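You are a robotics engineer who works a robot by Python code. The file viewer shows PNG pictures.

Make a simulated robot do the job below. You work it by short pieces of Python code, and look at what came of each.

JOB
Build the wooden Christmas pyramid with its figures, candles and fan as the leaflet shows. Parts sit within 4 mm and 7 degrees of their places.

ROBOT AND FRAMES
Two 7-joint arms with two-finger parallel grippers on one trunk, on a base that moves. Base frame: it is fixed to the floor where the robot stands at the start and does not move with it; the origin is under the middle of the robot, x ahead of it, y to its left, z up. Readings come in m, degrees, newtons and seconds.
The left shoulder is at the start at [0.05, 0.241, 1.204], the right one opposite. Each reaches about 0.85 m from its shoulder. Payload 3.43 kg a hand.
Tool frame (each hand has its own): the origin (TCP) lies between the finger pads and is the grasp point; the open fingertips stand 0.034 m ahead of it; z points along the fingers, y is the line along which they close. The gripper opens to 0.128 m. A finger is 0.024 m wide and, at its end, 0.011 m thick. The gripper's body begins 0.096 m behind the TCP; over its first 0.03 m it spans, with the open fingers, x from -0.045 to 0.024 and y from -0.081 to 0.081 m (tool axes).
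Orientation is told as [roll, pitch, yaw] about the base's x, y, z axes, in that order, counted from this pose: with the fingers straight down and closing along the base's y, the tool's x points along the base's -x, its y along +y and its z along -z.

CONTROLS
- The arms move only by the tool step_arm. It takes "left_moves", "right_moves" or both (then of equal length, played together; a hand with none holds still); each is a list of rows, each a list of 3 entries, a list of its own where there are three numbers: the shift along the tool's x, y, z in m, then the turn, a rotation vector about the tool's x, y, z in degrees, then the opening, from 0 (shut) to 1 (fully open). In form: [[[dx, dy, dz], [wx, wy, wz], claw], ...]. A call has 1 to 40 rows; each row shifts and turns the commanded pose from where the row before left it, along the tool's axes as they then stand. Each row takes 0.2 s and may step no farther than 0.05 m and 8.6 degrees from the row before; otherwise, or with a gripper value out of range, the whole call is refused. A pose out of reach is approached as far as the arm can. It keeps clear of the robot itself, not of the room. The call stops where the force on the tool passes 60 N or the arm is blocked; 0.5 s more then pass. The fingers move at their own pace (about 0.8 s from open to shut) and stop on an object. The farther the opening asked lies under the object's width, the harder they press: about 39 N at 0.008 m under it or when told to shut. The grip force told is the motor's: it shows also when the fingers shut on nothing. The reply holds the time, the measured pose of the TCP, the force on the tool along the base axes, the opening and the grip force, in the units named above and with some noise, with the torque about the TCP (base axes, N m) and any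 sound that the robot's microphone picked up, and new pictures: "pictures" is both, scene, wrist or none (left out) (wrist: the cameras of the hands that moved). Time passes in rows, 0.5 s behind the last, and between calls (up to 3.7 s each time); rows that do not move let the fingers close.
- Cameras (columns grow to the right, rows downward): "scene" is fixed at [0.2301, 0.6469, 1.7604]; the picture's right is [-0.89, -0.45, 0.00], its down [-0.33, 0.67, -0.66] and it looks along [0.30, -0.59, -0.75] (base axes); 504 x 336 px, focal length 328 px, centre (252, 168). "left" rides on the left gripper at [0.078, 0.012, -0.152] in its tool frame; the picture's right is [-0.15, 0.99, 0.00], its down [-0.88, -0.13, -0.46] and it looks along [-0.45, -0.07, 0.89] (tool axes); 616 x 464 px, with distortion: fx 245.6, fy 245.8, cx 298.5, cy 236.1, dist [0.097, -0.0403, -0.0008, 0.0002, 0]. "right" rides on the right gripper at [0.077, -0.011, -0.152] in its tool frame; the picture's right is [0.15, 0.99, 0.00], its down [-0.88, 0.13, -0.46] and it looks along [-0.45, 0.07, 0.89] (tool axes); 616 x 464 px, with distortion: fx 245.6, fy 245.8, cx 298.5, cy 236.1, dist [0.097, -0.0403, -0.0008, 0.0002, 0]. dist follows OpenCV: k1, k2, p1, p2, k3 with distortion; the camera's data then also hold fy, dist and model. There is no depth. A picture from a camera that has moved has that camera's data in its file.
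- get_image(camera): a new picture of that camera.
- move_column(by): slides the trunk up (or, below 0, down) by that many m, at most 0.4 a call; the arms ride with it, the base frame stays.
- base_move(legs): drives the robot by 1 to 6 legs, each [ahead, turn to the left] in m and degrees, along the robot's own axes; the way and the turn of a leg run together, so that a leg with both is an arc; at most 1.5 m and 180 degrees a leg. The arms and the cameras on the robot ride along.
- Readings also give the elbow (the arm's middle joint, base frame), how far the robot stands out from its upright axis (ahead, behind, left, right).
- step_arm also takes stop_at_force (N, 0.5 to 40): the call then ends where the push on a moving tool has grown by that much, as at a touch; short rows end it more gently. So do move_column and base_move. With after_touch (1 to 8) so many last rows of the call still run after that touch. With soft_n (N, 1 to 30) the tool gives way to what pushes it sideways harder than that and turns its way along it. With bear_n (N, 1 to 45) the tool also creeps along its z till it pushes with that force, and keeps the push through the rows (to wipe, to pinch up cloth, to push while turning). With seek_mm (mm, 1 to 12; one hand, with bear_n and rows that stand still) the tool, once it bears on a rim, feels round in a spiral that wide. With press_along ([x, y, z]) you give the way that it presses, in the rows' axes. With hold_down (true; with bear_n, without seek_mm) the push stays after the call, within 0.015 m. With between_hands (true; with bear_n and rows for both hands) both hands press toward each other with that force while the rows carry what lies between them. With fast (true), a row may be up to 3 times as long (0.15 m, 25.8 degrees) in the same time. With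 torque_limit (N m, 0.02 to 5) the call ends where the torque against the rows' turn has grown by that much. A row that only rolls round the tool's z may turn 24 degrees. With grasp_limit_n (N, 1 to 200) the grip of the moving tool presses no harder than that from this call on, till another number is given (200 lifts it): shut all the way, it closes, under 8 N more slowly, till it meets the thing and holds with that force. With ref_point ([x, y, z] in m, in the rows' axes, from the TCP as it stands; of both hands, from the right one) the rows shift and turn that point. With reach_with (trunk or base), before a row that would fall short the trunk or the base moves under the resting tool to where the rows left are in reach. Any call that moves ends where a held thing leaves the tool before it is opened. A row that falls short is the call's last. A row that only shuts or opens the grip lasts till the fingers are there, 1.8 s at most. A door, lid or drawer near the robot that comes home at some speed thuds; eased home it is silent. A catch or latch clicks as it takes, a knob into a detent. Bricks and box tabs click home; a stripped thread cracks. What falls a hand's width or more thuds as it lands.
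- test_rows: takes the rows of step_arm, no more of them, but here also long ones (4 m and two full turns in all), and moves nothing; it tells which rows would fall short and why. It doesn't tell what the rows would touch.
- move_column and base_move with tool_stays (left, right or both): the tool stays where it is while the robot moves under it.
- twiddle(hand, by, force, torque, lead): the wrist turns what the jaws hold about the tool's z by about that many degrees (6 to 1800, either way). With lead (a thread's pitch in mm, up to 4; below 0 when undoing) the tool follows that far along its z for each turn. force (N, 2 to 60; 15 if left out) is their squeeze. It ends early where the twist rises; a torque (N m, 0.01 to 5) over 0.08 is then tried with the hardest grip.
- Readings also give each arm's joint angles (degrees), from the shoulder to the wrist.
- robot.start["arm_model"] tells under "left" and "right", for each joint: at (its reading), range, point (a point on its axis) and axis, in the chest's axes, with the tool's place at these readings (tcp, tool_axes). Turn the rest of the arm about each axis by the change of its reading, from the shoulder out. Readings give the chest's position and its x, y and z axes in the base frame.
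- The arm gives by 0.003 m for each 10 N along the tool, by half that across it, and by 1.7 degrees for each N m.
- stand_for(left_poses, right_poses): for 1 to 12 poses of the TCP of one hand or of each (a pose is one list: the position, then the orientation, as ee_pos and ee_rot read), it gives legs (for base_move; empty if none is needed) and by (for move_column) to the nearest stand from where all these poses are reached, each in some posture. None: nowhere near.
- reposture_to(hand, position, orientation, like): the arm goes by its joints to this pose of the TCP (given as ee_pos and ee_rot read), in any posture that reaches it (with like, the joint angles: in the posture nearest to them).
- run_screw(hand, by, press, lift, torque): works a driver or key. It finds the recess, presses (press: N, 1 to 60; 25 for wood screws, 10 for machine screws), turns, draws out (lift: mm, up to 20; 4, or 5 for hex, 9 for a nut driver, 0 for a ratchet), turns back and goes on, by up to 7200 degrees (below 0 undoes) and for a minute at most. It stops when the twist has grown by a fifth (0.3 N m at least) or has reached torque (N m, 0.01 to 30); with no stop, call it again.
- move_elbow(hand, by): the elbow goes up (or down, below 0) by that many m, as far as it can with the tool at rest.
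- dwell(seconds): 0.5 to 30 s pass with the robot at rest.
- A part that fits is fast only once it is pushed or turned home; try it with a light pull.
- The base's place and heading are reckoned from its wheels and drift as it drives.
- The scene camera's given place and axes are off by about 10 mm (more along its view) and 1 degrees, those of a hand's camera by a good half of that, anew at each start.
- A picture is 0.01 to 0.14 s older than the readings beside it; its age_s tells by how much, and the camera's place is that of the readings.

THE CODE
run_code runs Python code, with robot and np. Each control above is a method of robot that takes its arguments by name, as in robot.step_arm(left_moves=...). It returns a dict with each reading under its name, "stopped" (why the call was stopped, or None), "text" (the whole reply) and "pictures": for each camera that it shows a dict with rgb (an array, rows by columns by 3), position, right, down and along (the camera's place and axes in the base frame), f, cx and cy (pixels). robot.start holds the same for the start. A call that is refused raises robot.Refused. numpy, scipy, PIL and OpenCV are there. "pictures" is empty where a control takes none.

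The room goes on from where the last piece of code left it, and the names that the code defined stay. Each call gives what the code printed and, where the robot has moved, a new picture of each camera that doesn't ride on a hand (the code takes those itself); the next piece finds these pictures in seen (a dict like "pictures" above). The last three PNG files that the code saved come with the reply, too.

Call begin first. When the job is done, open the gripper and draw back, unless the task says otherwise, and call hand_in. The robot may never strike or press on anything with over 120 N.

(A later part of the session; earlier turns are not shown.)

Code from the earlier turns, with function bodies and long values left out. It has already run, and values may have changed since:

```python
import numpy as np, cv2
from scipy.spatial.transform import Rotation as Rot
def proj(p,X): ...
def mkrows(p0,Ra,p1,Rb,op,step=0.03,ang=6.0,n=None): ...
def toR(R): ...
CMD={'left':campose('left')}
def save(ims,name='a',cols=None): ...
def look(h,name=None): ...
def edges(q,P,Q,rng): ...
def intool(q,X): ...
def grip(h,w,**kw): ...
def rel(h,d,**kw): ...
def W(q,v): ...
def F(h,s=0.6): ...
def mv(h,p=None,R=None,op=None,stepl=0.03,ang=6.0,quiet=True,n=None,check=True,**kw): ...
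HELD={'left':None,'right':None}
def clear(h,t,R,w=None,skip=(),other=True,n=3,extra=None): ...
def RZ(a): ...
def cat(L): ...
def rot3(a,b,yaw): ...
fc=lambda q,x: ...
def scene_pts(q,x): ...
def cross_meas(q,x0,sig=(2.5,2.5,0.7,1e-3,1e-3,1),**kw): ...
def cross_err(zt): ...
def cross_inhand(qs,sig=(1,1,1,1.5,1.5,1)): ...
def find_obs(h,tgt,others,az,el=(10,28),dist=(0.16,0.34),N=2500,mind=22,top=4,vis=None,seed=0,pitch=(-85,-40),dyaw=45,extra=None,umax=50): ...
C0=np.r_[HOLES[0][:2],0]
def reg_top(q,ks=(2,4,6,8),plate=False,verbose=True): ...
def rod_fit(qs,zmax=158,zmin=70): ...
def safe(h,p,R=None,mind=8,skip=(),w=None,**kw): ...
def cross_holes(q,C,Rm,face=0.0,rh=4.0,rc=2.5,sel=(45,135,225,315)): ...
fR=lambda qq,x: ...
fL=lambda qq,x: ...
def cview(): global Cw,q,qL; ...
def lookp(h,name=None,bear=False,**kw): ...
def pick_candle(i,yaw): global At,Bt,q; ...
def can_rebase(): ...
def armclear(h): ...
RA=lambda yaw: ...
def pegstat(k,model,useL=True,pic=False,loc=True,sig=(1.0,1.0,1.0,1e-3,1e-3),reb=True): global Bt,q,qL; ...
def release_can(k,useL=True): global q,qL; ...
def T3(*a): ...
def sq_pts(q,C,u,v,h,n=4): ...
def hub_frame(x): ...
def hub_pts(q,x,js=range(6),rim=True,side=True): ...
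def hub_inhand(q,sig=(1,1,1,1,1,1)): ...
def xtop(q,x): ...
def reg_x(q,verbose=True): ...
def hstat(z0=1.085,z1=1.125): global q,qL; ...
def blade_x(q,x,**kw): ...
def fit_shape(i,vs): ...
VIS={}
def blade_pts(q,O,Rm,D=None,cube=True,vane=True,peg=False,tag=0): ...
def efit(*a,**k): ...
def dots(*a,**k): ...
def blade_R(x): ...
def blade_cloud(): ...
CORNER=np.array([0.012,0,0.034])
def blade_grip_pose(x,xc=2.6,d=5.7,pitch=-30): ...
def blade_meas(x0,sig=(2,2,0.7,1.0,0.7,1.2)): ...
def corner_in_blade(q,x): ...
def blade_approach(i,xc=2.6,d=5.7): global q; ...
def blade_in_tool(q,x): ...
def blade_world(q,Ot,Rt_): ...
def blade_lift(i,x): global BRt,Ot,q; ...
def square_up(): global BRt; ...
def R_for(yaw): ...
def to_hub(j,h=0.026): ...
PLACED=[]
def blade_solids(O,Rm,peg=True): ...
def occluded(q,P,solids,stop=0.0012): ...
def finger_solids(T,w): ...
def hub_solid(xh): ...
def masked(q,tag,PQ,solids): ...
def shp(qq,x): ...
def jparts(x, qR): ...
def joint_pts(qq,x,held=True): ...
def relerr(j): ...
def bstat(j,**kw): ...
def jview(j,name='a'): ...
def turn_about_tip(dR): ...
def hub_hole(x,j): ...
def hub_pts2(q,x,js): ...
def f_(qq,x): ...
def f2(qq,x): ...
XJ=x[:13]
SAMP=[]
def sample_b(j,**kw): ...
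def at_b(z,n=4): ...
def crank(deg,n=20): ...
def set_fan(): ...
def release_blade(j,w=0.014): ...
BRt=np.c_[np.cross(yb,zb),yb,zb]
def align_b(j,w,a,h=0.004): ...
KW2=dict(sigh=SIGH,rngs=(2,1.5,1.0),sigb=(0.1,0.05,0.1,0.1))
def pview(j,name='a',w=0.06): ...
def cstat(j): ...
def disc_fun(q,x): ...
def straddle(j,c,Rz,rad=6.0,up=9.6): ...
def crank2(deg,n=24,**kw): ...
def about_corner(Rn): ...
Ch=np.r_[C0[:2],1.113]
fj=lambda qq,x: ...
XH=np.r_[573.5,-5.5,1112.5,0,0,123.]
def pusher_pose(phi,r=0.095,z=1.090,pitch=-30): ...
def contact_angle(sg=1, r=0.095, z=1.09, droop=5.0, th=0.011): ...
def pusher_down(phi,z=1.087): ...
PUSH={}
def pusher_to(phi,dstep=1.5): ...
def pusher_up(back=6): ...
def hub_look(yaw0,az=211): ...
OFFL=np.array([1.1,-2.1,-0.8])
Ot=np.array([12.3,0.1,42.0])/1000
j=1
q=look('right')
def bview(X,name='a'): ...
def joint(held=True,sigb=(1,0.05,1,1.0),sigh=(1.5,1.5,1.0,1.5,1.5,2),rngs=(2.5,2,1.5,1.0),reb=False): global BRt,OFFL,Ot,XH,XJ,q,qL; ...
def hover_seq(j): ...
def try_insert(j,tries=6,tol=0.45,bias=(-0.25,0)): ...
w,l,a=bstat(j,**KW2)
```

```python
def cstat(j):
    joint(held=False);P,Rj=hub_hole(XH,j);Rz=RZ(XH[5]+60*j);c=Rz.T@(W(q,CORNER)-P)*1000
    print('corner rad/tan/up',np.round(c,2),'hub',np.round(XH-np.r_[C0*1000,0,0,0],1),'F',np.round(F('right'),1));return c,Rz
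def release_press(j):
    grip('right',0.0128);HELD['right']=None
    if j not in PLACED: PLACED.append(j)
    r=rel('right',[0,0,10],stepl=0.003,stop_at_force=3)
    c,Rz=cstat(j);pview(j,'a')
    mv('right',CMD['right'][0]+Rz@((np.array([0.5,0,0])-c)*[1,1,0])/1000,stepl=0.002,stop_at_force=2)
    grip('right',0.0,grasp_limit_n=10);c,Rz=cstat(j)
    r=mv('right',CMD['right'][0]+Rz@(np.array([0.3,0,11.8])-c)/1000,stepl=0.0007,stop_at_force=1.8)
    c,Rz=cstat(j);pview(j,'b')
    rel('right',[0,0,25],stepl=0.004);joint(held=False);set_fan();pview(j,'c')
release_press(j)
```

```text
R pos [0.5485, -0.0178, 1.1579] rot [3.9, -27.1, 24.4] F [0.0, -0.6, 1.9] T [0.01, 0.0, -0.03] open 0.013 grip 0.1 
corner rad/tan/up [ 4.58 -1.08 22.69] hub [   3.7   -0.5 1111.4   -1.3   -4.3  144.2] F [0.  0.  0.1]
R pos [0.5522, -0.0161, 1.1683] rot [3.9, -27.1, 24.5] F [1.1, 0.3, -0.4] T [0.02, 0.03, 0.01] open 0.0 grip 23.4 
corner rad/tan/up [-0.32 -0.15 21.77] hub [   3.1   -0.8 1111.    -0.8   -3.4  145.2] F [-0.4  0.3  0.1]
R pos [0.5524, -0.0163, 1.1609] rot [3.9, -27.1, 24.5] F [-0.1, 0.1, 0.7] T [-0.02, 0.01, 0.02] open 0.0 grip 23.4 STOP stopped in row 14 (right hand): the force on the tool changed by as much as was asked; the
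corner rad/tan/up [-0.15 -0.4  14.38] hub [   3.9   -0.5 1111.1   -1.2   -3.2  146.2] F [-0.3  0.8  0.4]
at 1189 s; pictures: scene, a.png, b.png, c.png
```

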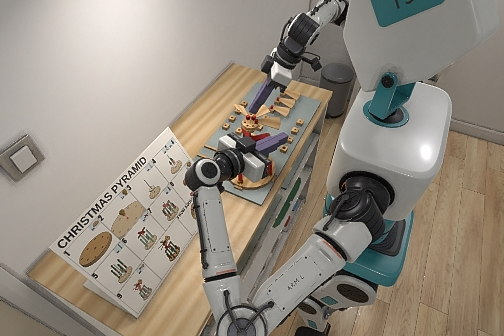

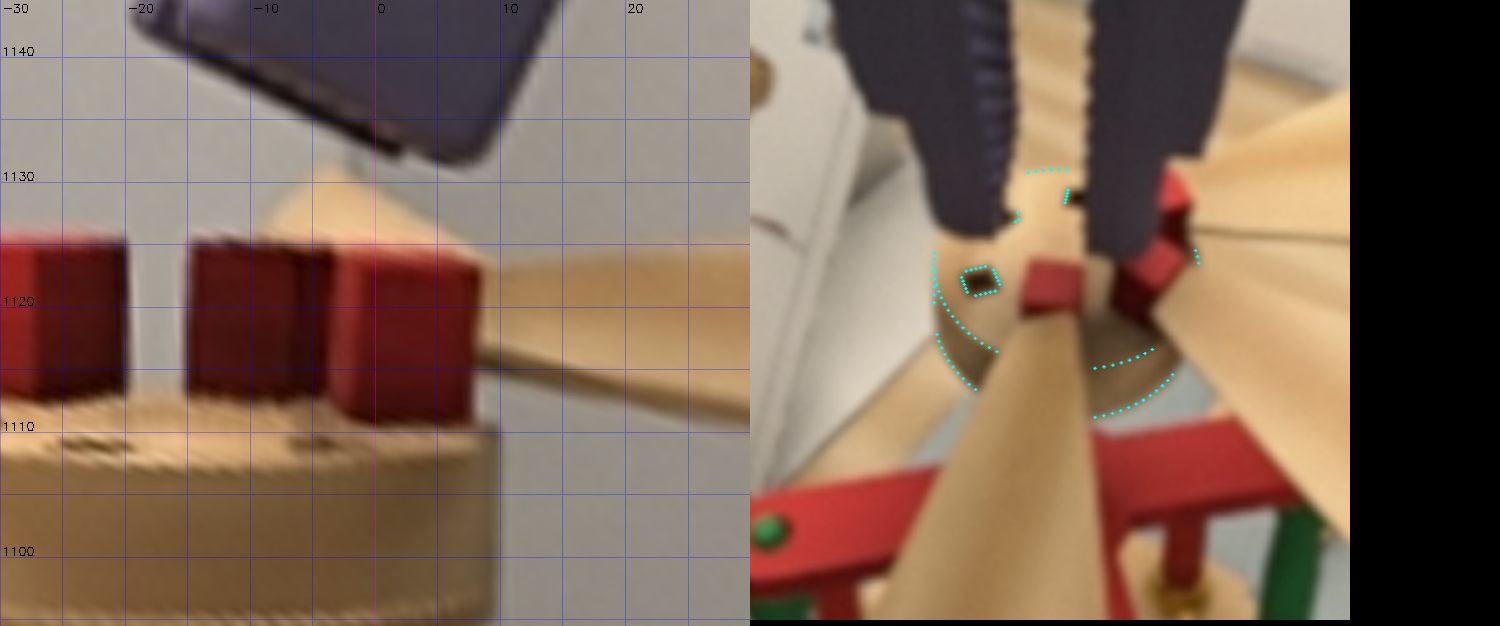

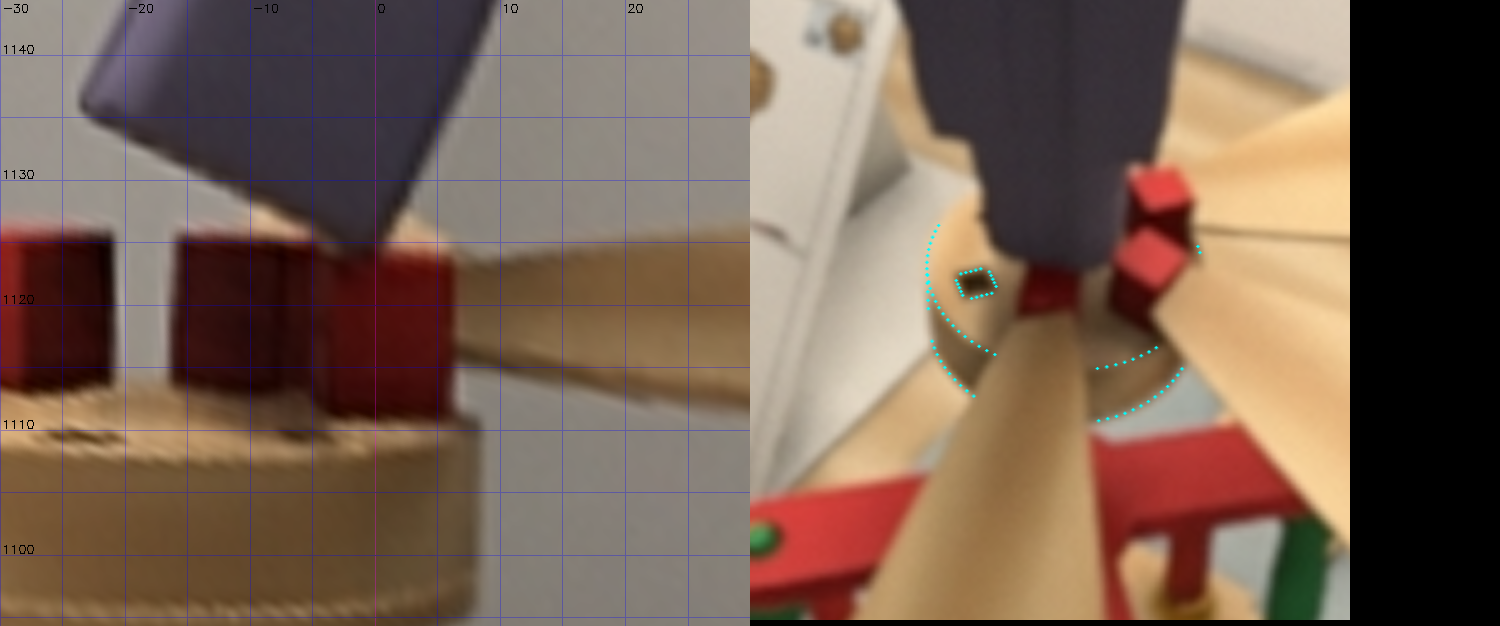

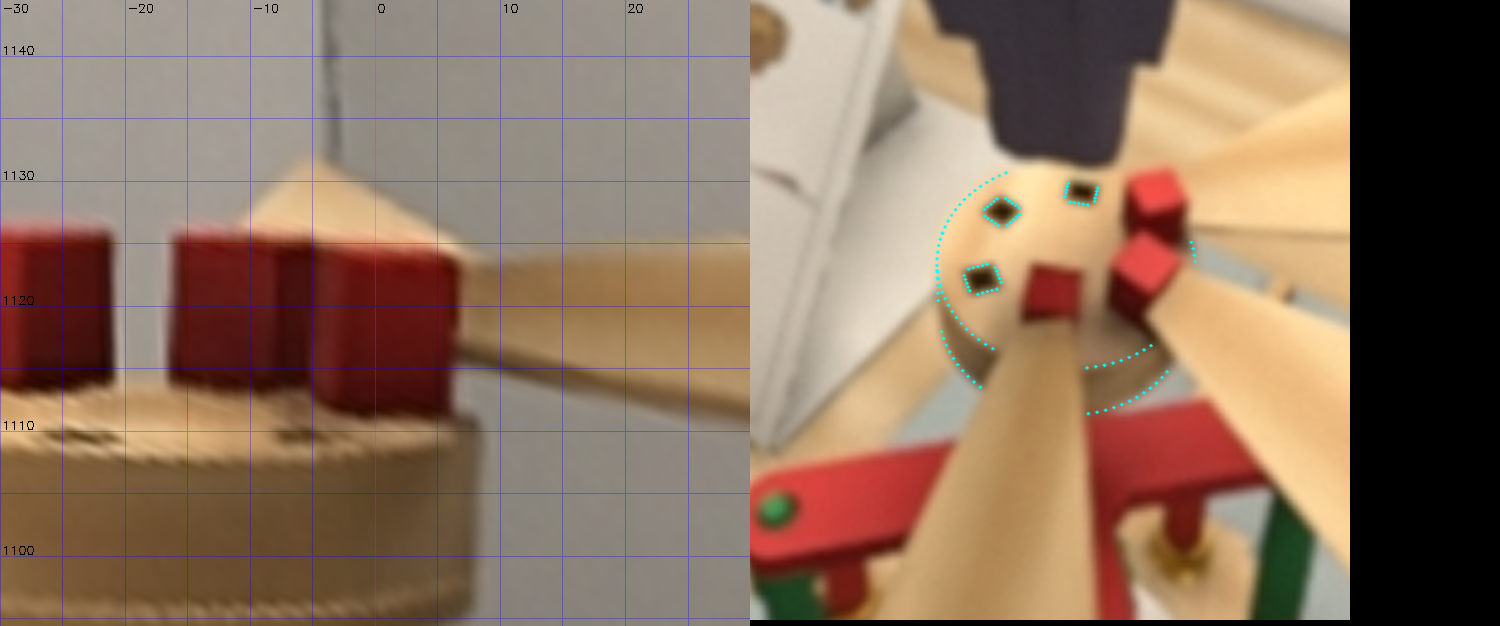

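```python
AX=np.array([0.5705,-0.0045])
phi0=XH[5]+60*j-29.5;print(XH,phi0)
rows=[];pp,RR=CMD['right']
for (ph,z) in [(phi0,1.16),(phi0,1.087)]+[(ph,1.087) for ph in np.linspace(phi0,254,9)[1:]]:
    p1,R1=pusher_pose(ph,z=z);rows+=mkrows(pp,RR,p1,R1,0.0,n=2);pp,RR=p1,R1
    print(round(ph),clear('right',p1,R1,0.0,skip=('fan1','fan2','fan3')))
print(robot.test_rows(right_moves=rows)['text'])
```

```text
[ 571.4909   -4.7462 1111.1953   -1.2739   -3.1916  144.9981] 175.49807550496436
175 [(41.8, 'otherhand'), (75.6, 'hub'), (102.2, 'shaft')]
175 [(0.0, 'otherhand'), (46.6, 'hub'), (55.6, 'cross')]
185 [(14.3, 'otherhand'), (46.6, 'hub'), (55.6, 'cross')]
195 [(34.6, 'otherhand'), (46.7, 'hub'), (50.2, 'cross')]
205 [(46.3, 'cross'), (46.9, 'hub'), (50.0, 'P6')]
215 [(44.6, 'cross'), (47.2, 'hub'), (48.3, 'P6')]
225 [(44.1, 'cross'), (47.5, 'hub'), (47.9, 'P6')]
234 [(44.7, 'cross'), (47.9, 'hub'), (48.4, 'P6')]
244 [(46.9, 'cross'), (48.3, 'hub'), (50.7, 'P6')]
254 [(48.8, 'hub'), (51.2, 'cross'), (55.1, 'P6')]
right hand would fall short: row 2, 4, 5, 6, 7, 8 (row 2: the arm would meet the robot's body; short by 0.021 m and 8.0 degrees; another posture of the arm reaches the last pose; with reach_with the robot looks for a place from which the rows are in reach)
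at 1189 s; pictures: scene
```

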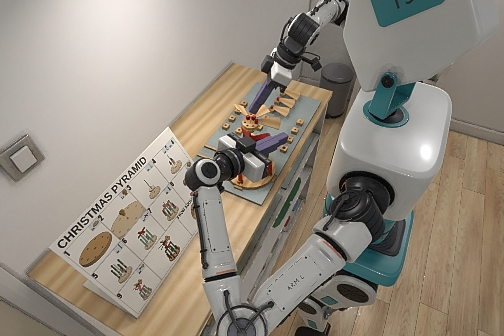

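```python
def pusher_pose(phi,r=0.095,z=1.090,pitch=-30):
    s=np.clip((225-phi)/50,0,1) if phi>100 else 0
    yaw=phi-180 if s==0 else 45+ (50-45)*s
    pt=pitch+15*s;R0=toR([0,pitch,phi-180]);R=toR([0,pt,yaw])
    cw=np.r_[AX+r*np.array([np.cos(np.radians(phi)),np.sin(np.radians(phi))]),z]
    e=cw-R0@np.array([0.012,0,0])-[0,0,0.003*s]
    return e-R@np.array([0,0,0.034]),R
phi0=XH[5]+60*j-33
rows=[];pp,RR=CMD['right']
for (ph,z) in [(phi0,1.16),(phi0,1.087)]+[(ph,1.087) for ph in np.linspace(phi0,254,9)[1:]]:
    p1,R1=pusher_pose(ph,z=z);rows+=mkrows(pp,RR,p1,R1,0.0,n=2);pp,RR=p1,R1
    print(round(ph),clear('right',p1,R1,0.0,skip=() if ph==phi0 else ('fan1','fan2','fan3')))
print(robot.test_rows(right_moves=rows)['text'])
```

```text
172 [(53.8, 'fan1'), (59.2, 'otherhand'), (67.4, 'hub')]
172 [(7.1, 'fan1'), (28.4, 'otherhand'), (39.0, 'hub')]
182 [(35.9, 'otherhand'), (40.7, 'hub'), (50.9, 'cross')]
192 [(41.3, 'hub'), (46.4, 'cross'), (49.9, 'otherhand')]
203 [(42.8, 'hub'), (43.8, 'cross'), (47.4, 'P6')]
213 [(43.3, 'cross'), (45.2, 'hub'), (46.8, 'P6')]
223 [(44.1, 'cross'), (47.5, 'hub'), (47.8, 'P6')]
233 [(44.6, 'cross'), (47.9, 'hub'), (48.3, 'P6')]
244 [(46.8, 'cross'), (48.3, 'hub'), (50.6, 'P6')]
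254 [(48.8, 'hub'), (51.2, 'cross'), (55.1, 'P6')]
every row is in reach
at 1189 s; pictures: scene
```

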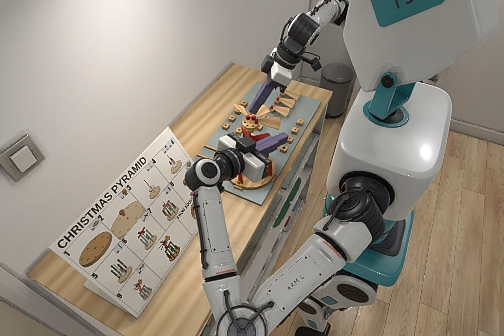

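```python
def advance(j,goal):
    pusher_down(XH[5]+60*j-35)
    end=goal+60*j-21.5+4
    pusher_to((PUSH['phi']+end)/2);pusher_to(end)
    XH[5]=goal;set_fan();pusher_up()
    XH[3:5]=0;hub_look(goal)
advance(j,211)
```

```text
[(28.6, 'fan1'), (28.6, 'fan2'), (33.1, 'fan3')]
[(37.5, 'fan1'), (38.9, 'fan2'), (44.0, 'fan3')]
[(8.9, 'fan1'), (27.4, 'otherhand'), (38.7, 'hub')]
  arm right [(168, 'fan1'), (195, 'fan2')] elbow [0.4744, -0.3438, 1.3162] [110.7, 23.2, -80.7, 119.3, 104.1, -85.3, 49.2]
R pos [0.4865, -0.0612, 1.1231] rot [-0.3, -25.7, 46.8] F [0.5, -0.1, 0.0] T [0.01, -0.02, -0.01] open 0.0 grip 23.1 
R pos [0.5415, -0.1011, 1.1242] rot [0.4, -29.8, 73.3] F [-0.6, 0.0, -0.1] T [-0.02, 0.03, -0.02] open 0.0 grip 24.1 
R pos [0.5304, -0.0981, 1.1221] rot [0.3, -29.9, 67.6] F [-0.8, -0.2, 0.0] T [-0.04, 0.01, 0.03] open 0.0 grip 23.0 
[(33.5, 'fan1'), (38.7, 'fan2'), (42.5, 'hub')]
hub [   4.3   -0.1 1111.2    2.7   -1.6  208. ] [-0.1603 -0.5784  0.9791]
at 1214 s; pictures: scene, a.png
```

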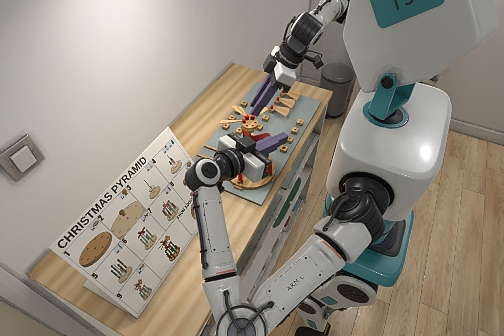

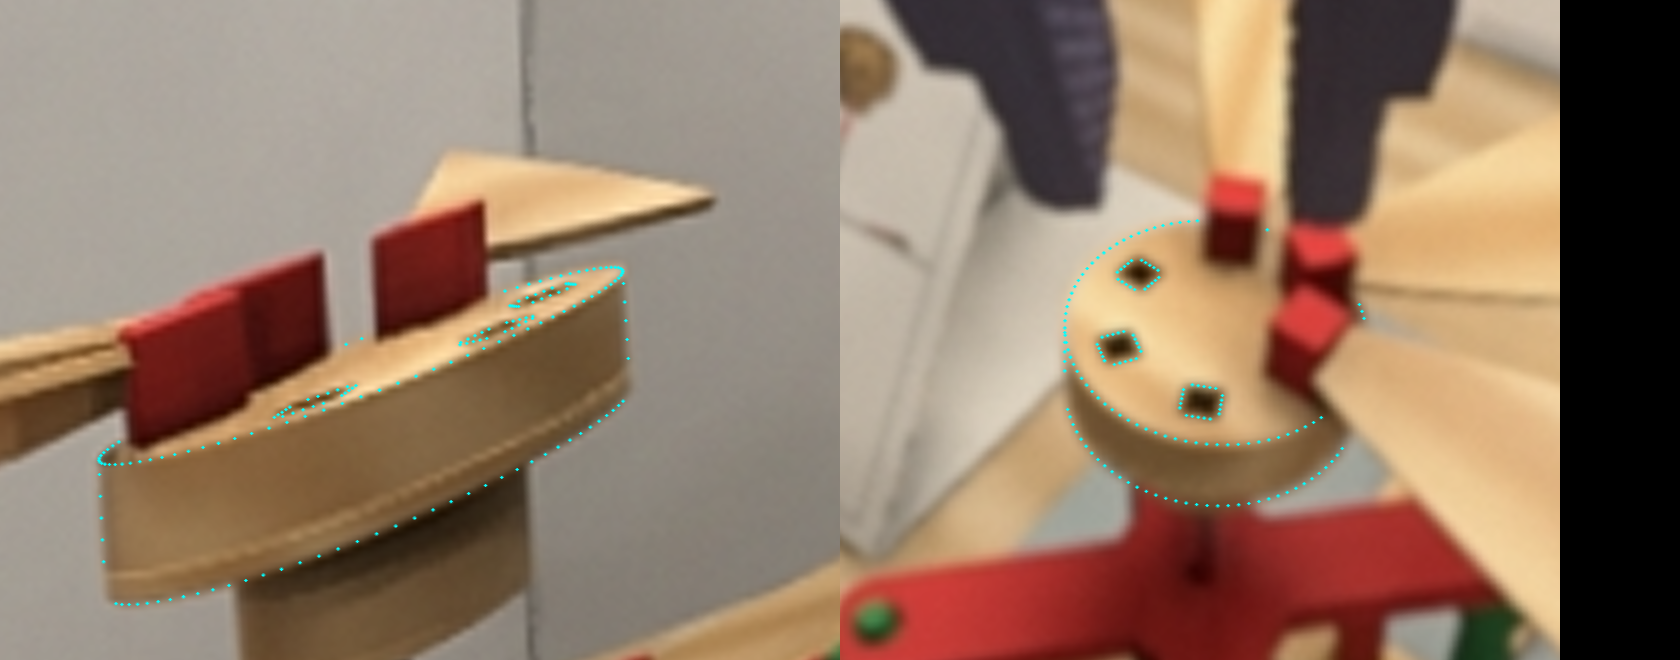

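```python
def goto_blade(i):
    print(safe('right',[0.56,-0.08,1.21]))
    print(safe('right',[0.6,-0.2,1.19],[0,-30,30]))
    x=blade_approach(i,xc=4.6,d=3.4)
    print(x,W(q,CORNER)*1000)
    save([dots(q,blade_x,x,x[:3]/1000+[-0.025,0,0],(50,70),5)],'a');return x
x=goto_blade(3)
```

```text
[(35.0, 'fan1'), (42.3, 'fan2'), (44.4, 'hub')]
[(46.2, 'fan1'), (72.2, 'hub'), (73.4, 'fan2')]
[(93.7, 'fan1'), (125.7, 'fan2'), (143.4, 'bl3')]
[(36.6, 'bl3'), (44.4, 'bl4'), (50.0, 'holders')]
[ 637.1797 -328.5441  907.9041    0.9657    2.3341  179.8811]
corner [4.69 2.95 7.04] [  0.68   2.23 179.92]
corner [ 6.27 -0.95 -1.44] [  0.38   2.56 180.09]
corner [ 5.04 -0.5  -3.58] [  0.22   2.57 180.05]
[ 638.6279 -327.9119  907.4612    0.2243    2.568   180.0463] [ 633.2192 -327.3815  915.6406]
at 1226 s; pictures: scene, a.png
```

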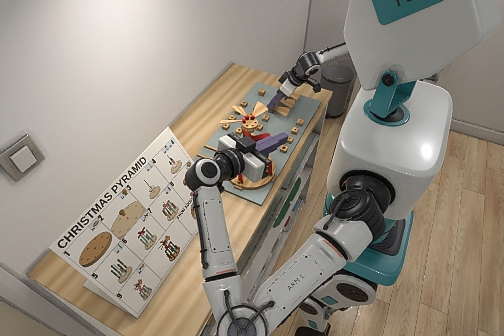

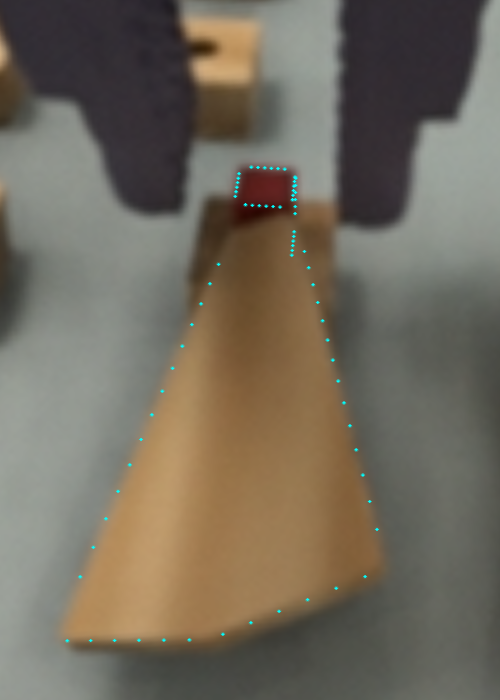

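```python
im=blade_lift(3,x);print(Ot*1000,np.round(BRt,3));square_up();save([im],'b')
Ot=np.array([11.5,0.1,43.4])/1000;j=0
to_hub(j,h=0.024)
q=look('right');qL=look('left');bview(np.r_[XH,OFFL,0,0,0,0])
```

```text
R pos [0.6266, -0.3272, 0.9505] rot [-0.2, -30.4, 0.1] F [-0.1, 0.3, 1.1] T [-0.02, -0.01, 0.0] open 0.0091 grip 22.3 
after grip [ 0.13  0.25  0.06 -0.02 -0.8  -0.69] [ 5.08  0.1  -3.51] [-0.2 -0.6  0.2]
R pos [0.6271, -0.3283, 0.9679] rot [-0.2, -30.4, 0.1] F [0.5, 0.1, -0.4] T [0.01, -0.01, 0.01] open 0.0091 grip 22.1 
   fit n=50/76 med=0.12px
slip [ 0.6   0.56 -0.68  0.6  -0.06  0.27] [ 5.67  0.73 -2.82] 0.0091
[11.4261  0.6106 44.7852] [[ 0.878  0.    -0.48 ]
 [ 0.005 -1.     0.01 ]
 [-0.48  -0.011 -0.877]]
[(19.3, 'held-holders'), (39.4, 'held-bench'), (39.4, 'holders')]
[(70.3, 'held-holders'), (82.0, 'held-bl4'), (89.6, 'bl4')]
[(42.5, 'held-fan1'), (53.8, 'held-hub'), (59.5, 'held-fan2')]
[(27.3, 'held-fan1'), (32.9, 'held-fan2'), (36.8, 'held-fan3')]
[(6.7, 'held-fan1'), (11.0, 'held-hub'), (18.8, 'held-fan2')]
  arm right [(225, 'fan1'), (236, 'hub')] elbow [0.4581, -0.3643, 1.319] [113.6, 27.5, -76.4, 117.3, 94.4, -89.5, 65.3]
at 1240 s; pictures: scene, b.png, a.png
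```

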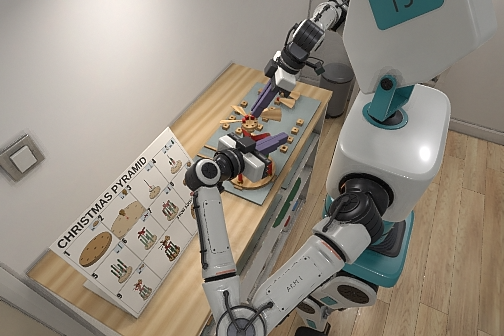

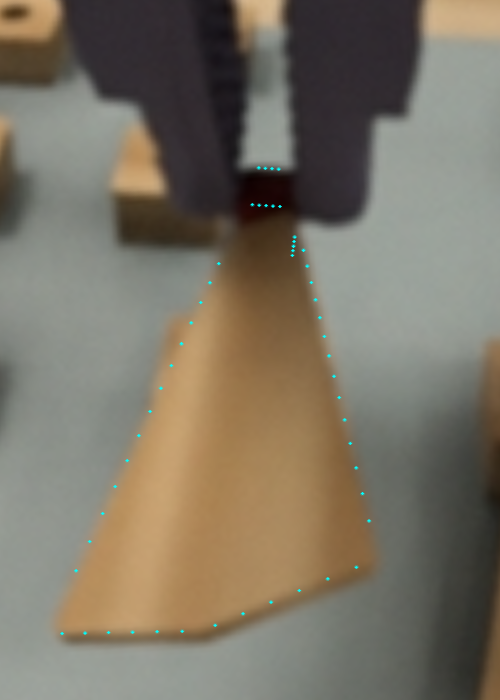

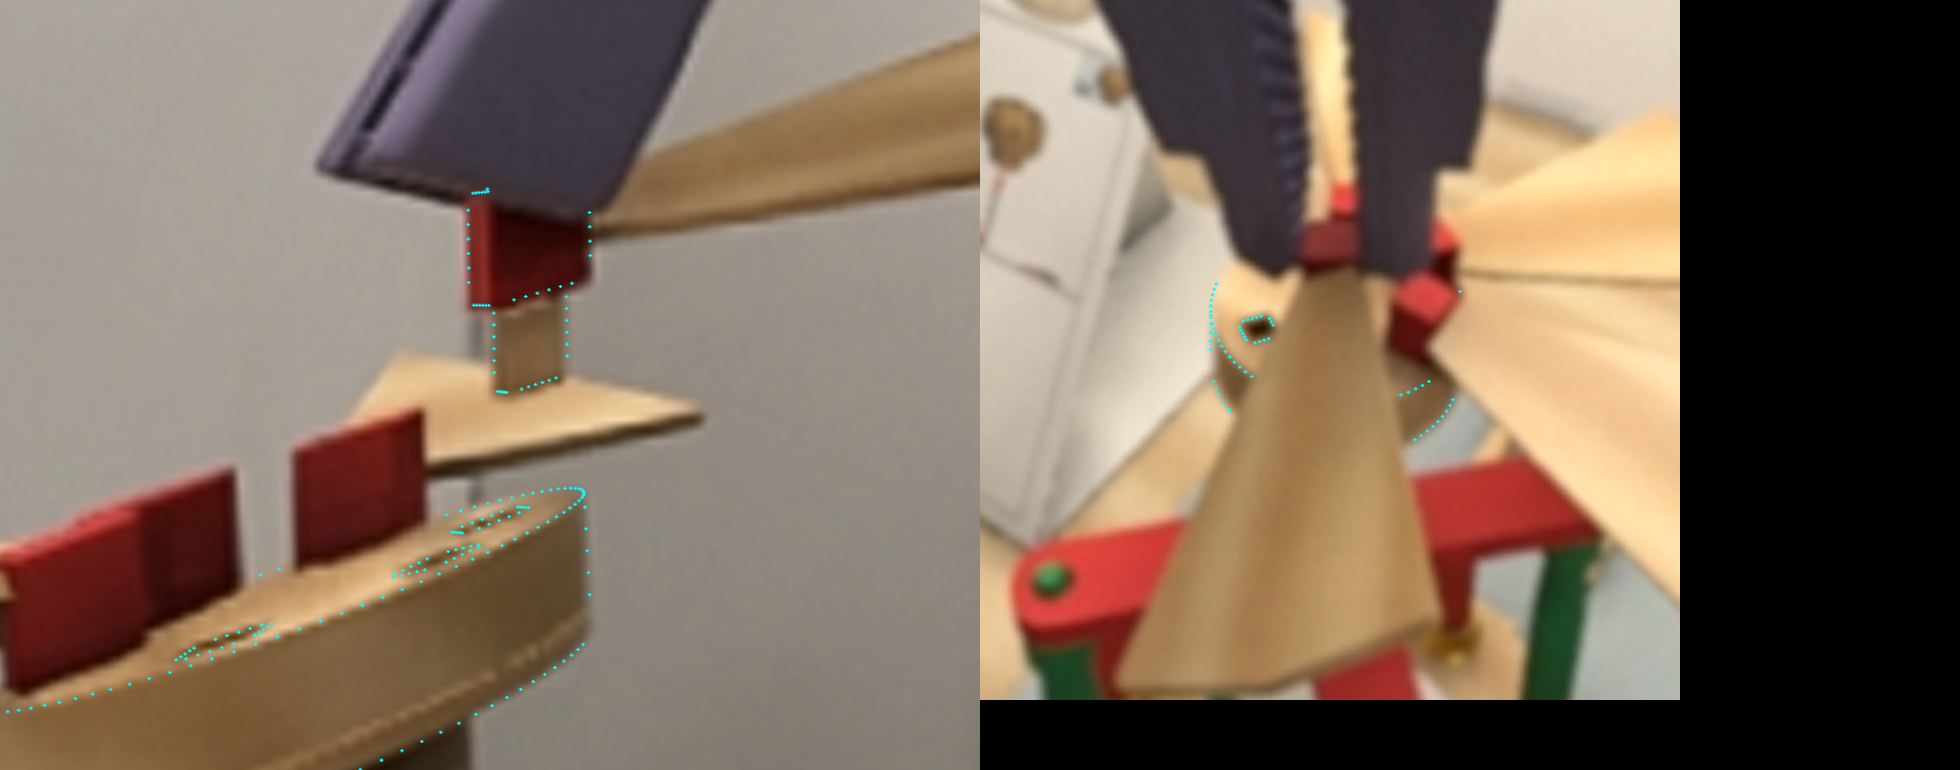

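```python
def hover_seq(j):
    w,l,a=bstat(j,reb=True,rngs=(2,1.5,1));print(Ot*1000)
    if np.abs(a).max()>6: raise RuntimeError('odd fit')
    align_b(j,w,a);SAMP.clear();sample_b(j,**KW2)
hover_seq(j)
r,l=try_insert(j);jview(j)
```

```text
rebase [ 0.05 -0.   -0.33  0.08]
tip rad/tan/up [ 4.4  -0.51 12.17] rot [ 2.9  1.3 -0.9] hub [   4.5   -0.4 1111.4    2.7   -1.7  208.9] inhand [0. 0. 0. 0.] F [0.5 0.2 0.5]
[11.6997  0.1005 43.6702]
tip rad/tan/up [-1.27 -0.03  3.88] rot [0.3 0.1 0.2] hub [   5.5   -0.  1111.2    2.6   -1.9  208.8] inhand [-0.02  0.    0.02 -0.  ] F [-0.8  0.5 -0.1]
tip rad/tan/up [ 0.46 -1.22  2.6 ] rot [ 0.1  0.2 -0. ] hub [   4.    -0.1 1111.7    2.6   -1.7  209. ] inhand [-0.05  0.    0.02 -0.  ] F [0.3 0.5 0.6]
tip rad/tan/up [-0.47  0.    1.67] rot [0.3 0.1 0. ] hub [   4.7   -0.  1111.3    2.7   -1.9  209. ] inhand [-0.02  0.    0.03 -0.01] F [0.5 0.1 0.2]
tip rad/tan/up [ 0.21 -0.01 -3.3 ] rot [ 0.3 -0.1  1.2] hub [   4.4   -0.5 1111.8    2.4   -2.   207.7] inhand [-0.01  0.    0.01 -0.01] F [ 0.4 -0.6  0.4]
at 1254 s; pictures: scene, a.png
```

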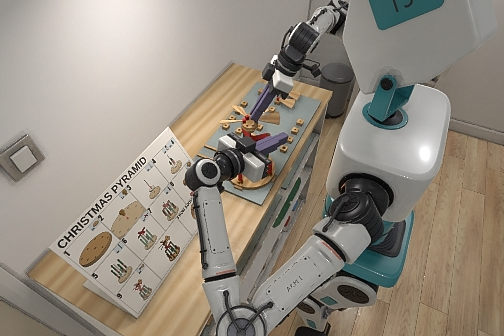

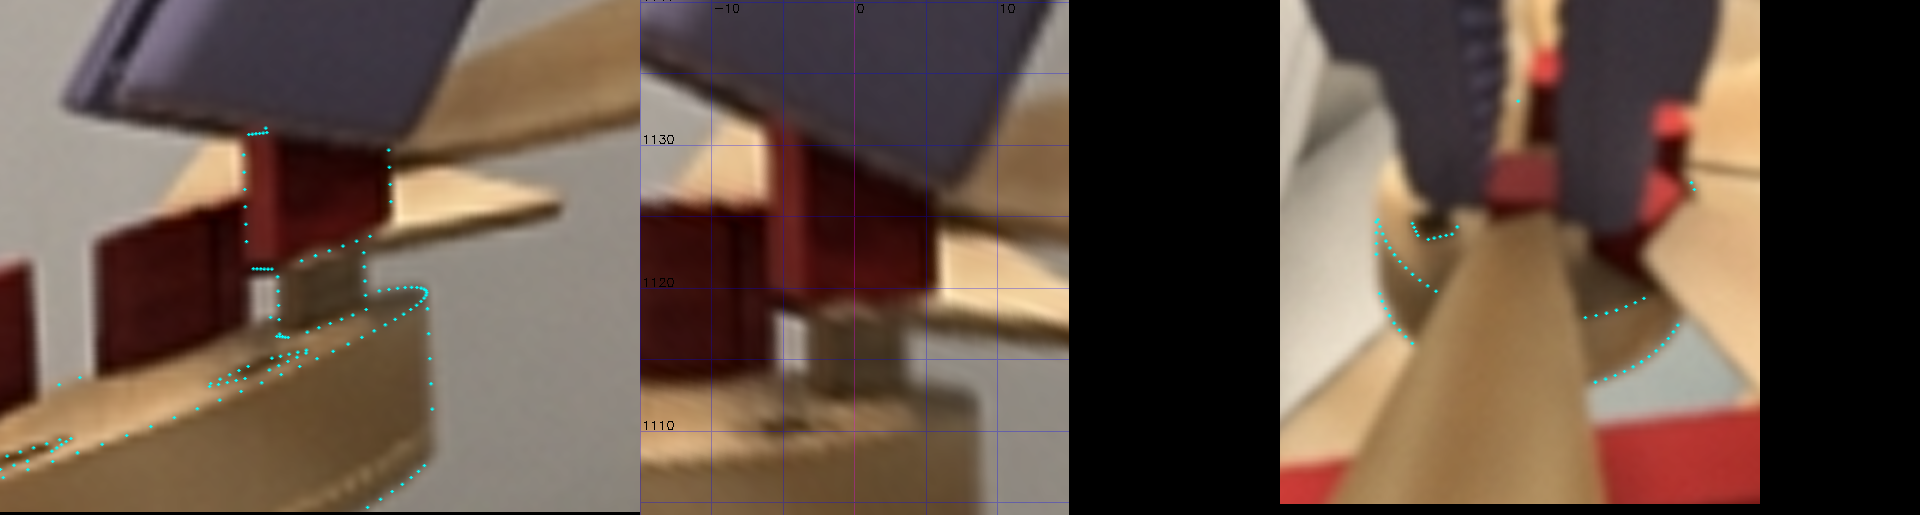

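```python
r=mv('right',CMD['right'][0]+hub_hole(XH,j)[1][:,2]*(-0.0085-l[2]/1000),stepl=0.0007,stop_at_force=1.8);w,l,a=bstat(j,**KW2)
if l[2]<-5.5: release_press(j)
else: jview(j)
```

```text
tip rad/tan/up [ 0.11 -1.49 -7.48] rot [ 1.5 -1.1 -4.1] hub [   5.3   -0.7 1111.3    2.2   -3.6  213.1] inhand [-0.62  0.    0.01 -0.01] F [-1.2 -0.2  0.4]
R pos [0.5503, -0.0196, 1.1582] rot [3.0, -27.2, 27.6] F [0.5, 0.1, -0.2] T [0.01, -0.01, 0.01] open 0.0129 grip 0.0 
corner rad/tan/up [ 4.65 -5.41 20.57] hub [   4.3    0.4 1110.9    1.7   -3.   225.8] F [ 0.6  0.2 -0.1]
R pos [0.5571, -0.0202, 1.1673] rot [3.0, -27.2, 27.6] F [0.1, 0.1, 0.7] T [0.01, -0.01, 0.01] open 0.0 grip 23.1 
corner rad/tan/up [-0.16 -0.74 20.7 ] hub [   4.7    0.1 1111.8    1.7   -3.3  227. ] F [-0.2  0.9 -0.2]
R pos [0.5582, -0.02, 1.1606] rot [3.0, -27.2, 27.6] F [1.1, 0.2, 0.0] T [-0.01, 0.0, -0.02] open 0.0 grip 23.5 STOP stopped in row 12 (right hand): the force on the tool changed by as much as was asked; the
corner rad/tan/up [-0.76 -0.23 14.25] hub [   4.4    0.1 1111.9    0.6   -3.6  227.4] F [-0.7 -0.4 -0.3]
at 1273 s; pictures: scene, a.png, b.png, c.png
```

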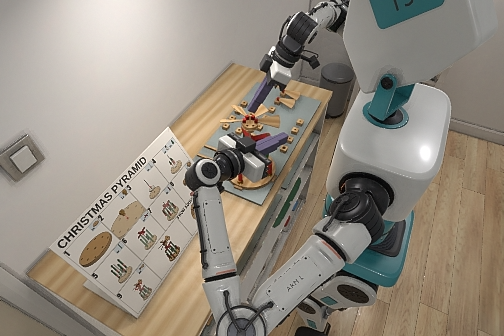

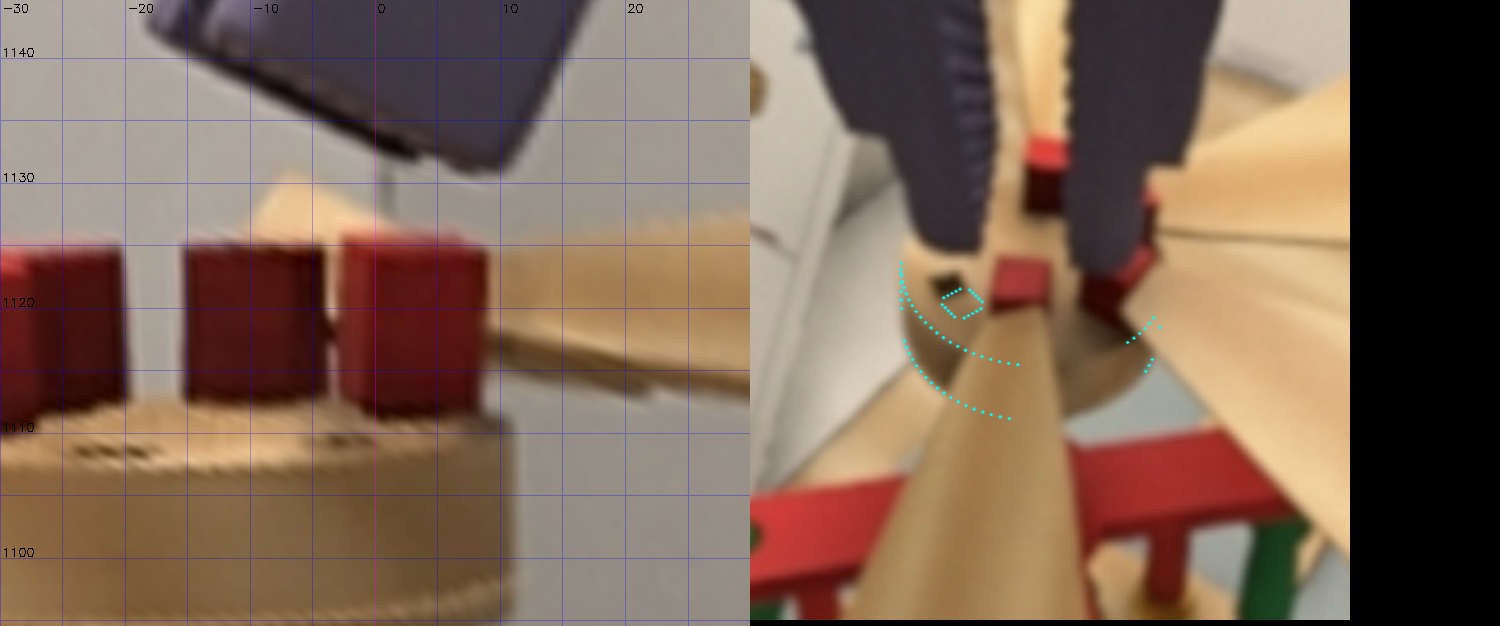

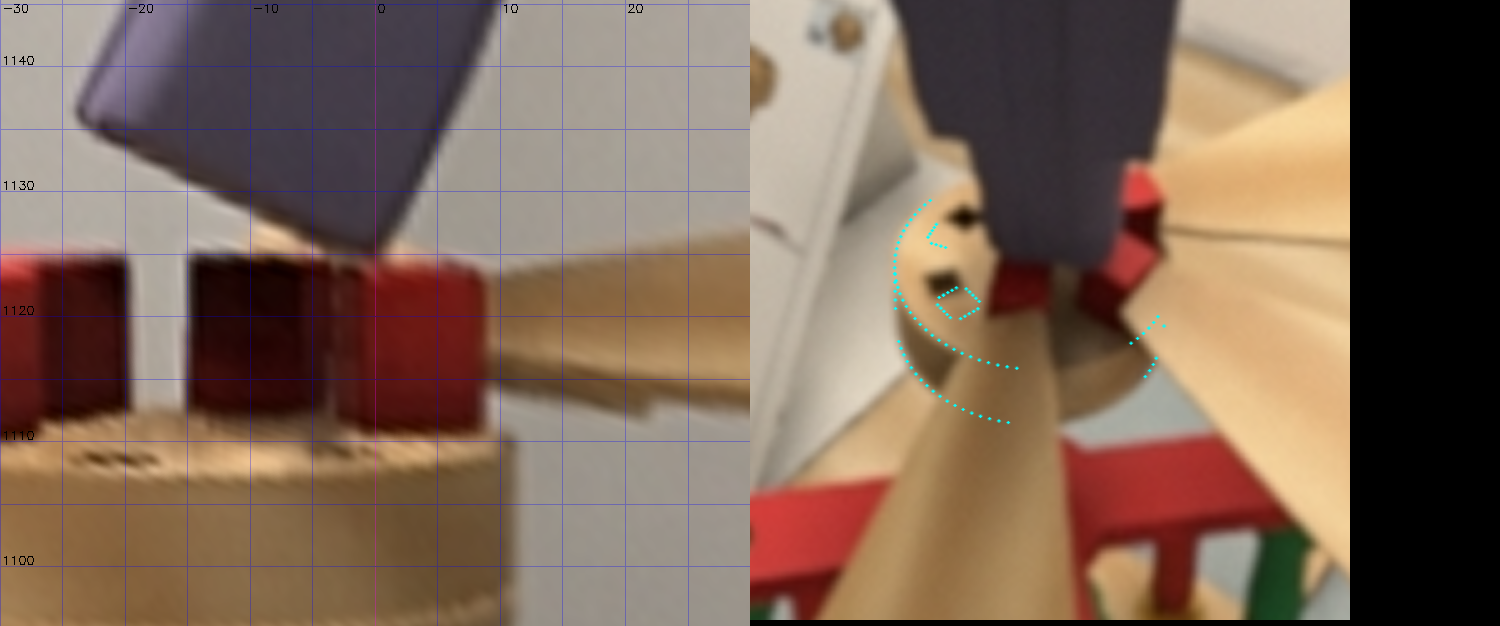

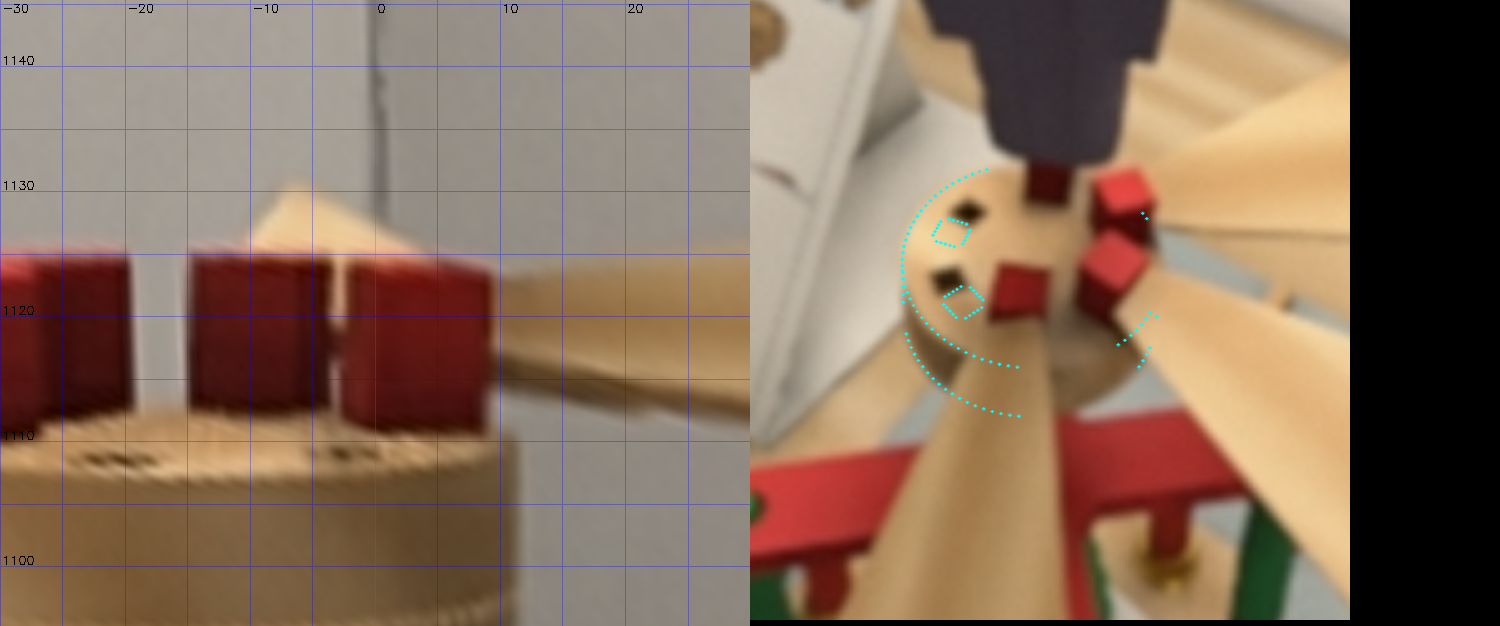

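```python
def _efit(qs,ptsfun,x0,prior,rngs=(4,2.5,1.5,1.5),quiet=False):
    x0=np.array(x0,float);x=x0.copy();prior=np.array(prior,float)
    for rng in rngs:
        E=[edges(q,*ptsfun(q,x),rng) for q in qs];fs=max(0.4,rng/4)
        def raw(y):
            xx=x0+y*prior
            return np.concatenate([((np.atleast_2d(proj(q,ptsfun(q,xx)[0]))-e[0])*e[1]).sum(1)*e[2] for q,e in zip(qs,E)])
        y=(x-x0)/prior;r0=raw(y);J=np.stack([(raw(y+1e-3*d)-r0)/1e-3 for d in np.eye(len(y))],1);dy=np.zeros(len(y))
        for it in range(25):
            wt=1/(1+((r0+J@dy)/fs)**2) if it else 1/(1+(r0/(2*fs))**2)
            dy=np.linalg.solve(J.T@(J*wt[:,None])+0.36*np.eye(len(y)),-J.T@(wt*r0)-0.36*y)
        x=x0+(y+dy)*prior
    w=np.concatenate([e[2] for e in E]);rr=(r0+J@dy)[w>0];FITQ[:]=[(w>0).sum(),len(w),np.median(np.abs(rr))]
    if not quiet: print('   fit n=%d/%d med=%.2fpx'%tuple(FITQ))
    return x
FITQ=[0,0,0]
PB={k:np.array([0,2.5,0.]) for k in range(6)}   # roll, droop, yaw of each seated blade in its hole
def seated(xh,k,b):
    P,Rj=hub_hole(xh,k);Rb=Rj@rot3(*b) if False else Rj@RZ(b[2])@Rot.from_euler('xy',b[:2],degrees=True).as_matrix()
    return P-0.005*Rj[:,2]+0.0052*Rb[:,2],Rb
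def joint_pts(qq,x,held=True):
    off=x[6:9]/1000 if qq['cam']=='left' else np.zeros(3)
    xh=np.r_[x[:3]+off*1000,x[3:6]];L=[];T=q['T']
    B={k:seated(xh,k,x[13+3*n:16+3*n] if len(x)>13+3*n else PB[k]) for n,k in enumerate(PLACED)}
    need=(id(qq),'m','h') not in VIS
    fs=finger_solids((T[0]+off,T[1]),q['open']) if need else []
    sol={k:blade_solids(*B[k],False) if need else [[],[]] for k in B};allp=[s for k in B for s in sol[k]];hs=[]
    if held:
        O,Rb=jparts(x,q);O=O+off;hs=blade_solids(O,Rb) if need else []
        if qq['cam']=='left':
            L.append(masked(qq,'b',blade_pts(qq,O,Rb,peg=True,vane=False),fs+allp+([hub_solid(xh)] if need else [])))
    for k in B:
        oth=[s for m in B if m!=k for s in sol[m]]
        L.append(masked(qq,f'p{k}',blade_pts(qq,*B[k],vane=False,tag=10+k),fs+hs+oth+[sol[k][1]]))
        if qq['cam']=='right' or VANEL[0]: L.append(masked(qq,f'v{k}',blade_pts(qq,*B[k],cube=False,tag=20+k),fs+hs+oth+[sol[k][0]]+([hub_solid(xh)] if need else [])))
    L.append(masked(qq,'h',hub_pts2(qq,xh,[j for j in range(6) if j not in PLACED]),fs+hs+allp))
    return cat([l for l in L if len(l[0])])
VANEL=[False]
def joint(held=True,sigb=(1,0.05,1,1.0),sigh=(1.5,1.5,1.0,1.5,1.5,2),rngs=(2.5,2,1.5,1.0),reb=False,sigp=(1.5,1,2),new=True):
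    global q,qL,XH,XJ,OFFL,Ot,BRt
    if new: q=look('right');qL=look('left')
    XJ=efit([q,qL],lambda qq,x:joint_pts(qq,x,held),np.r_[XH,OFFL,0,0,0,0,np.concatenate([PB[k] for k in PLACED])],np.r_[sigh,2.0,2.0,2.0,sigb,np.tile(sigp,len(PLACED))],rngs=rngs,quiet=True);XH=XJ[:6].copy();OFFL=XJ[6:9].copy()
    for n,k in enumerate(PLACED): PB[k]=np.clip(XJ[13+3*n:16+3*n],[-4,-3,-6],[4,5,6])
    if reb:
        O,Rb=jparts(XJ,q);print('   rebase',np.round(XJ[9:13],2));Ot=intool(q,O);BRt=q['T'][1].T@Rb;XJ[9:13]=0
    return XJ
def bstat(j,**kw):
    joint(**kw);w,l,a=relerr(j);print('tip rad/tan/up',np.round(l,2),'rot',np.round(a,1),'hub',np.round(XH-np.r_[C0*1000,0,0,0],1),'inhand',np.round(XJ[9:13],2),'F',np.round(F('right'),1));return w,l,a
def fview(name='a'): save([dots(qL,fj,XJ,Ch+OFFL/1000,(90,55),5),dots(q,fj,XJ,Ch,(130,110),4)],name)
import time;t0=time.time()
XH[5]=207;joint(held=False,rngs=(4,3,2,1.5,1));print(time.time()-t0,np.round(XH-np.r_[C0*1000,0,0,0],1),OFFL,PB,FITQ);fview()
```

```text
5.3572070598602295 [   2.9   -0.9 1113.3    0.4   -3.2  208.6] [ 0.2125  0.4797 -0.9896] {0: array([ 0.552 ,  2.3588, -1.022 ]), 1: array([-0.5082,  3.5001,  0.5261]), 2: array([ 0.9356,  1.931 , -1.3506]), 3: array([0.7211, 1.9919, 0.1914]), 4: array([0. , 2.5, 0. ]), 5: array([0. , 2.5, 0. ])} [np.int64(636), 660, np.float64(0.21874293209405565)]
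at 1274 s; pictures: scene
```

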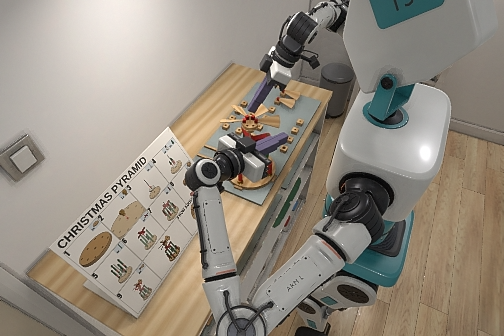

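```python
fview('d')
```

```text
at 1274 s; pictures: none, as the robot has not moved
```

```python
def fview(name='a'): save([dots(qL,fj,XJ,Ch+OFFL/1000,(90,55),5),dots(q,fj,XJ,Ch,(118,100),4)],name)
fview()
```

```text
at 1274 s; pictures: a.png
```

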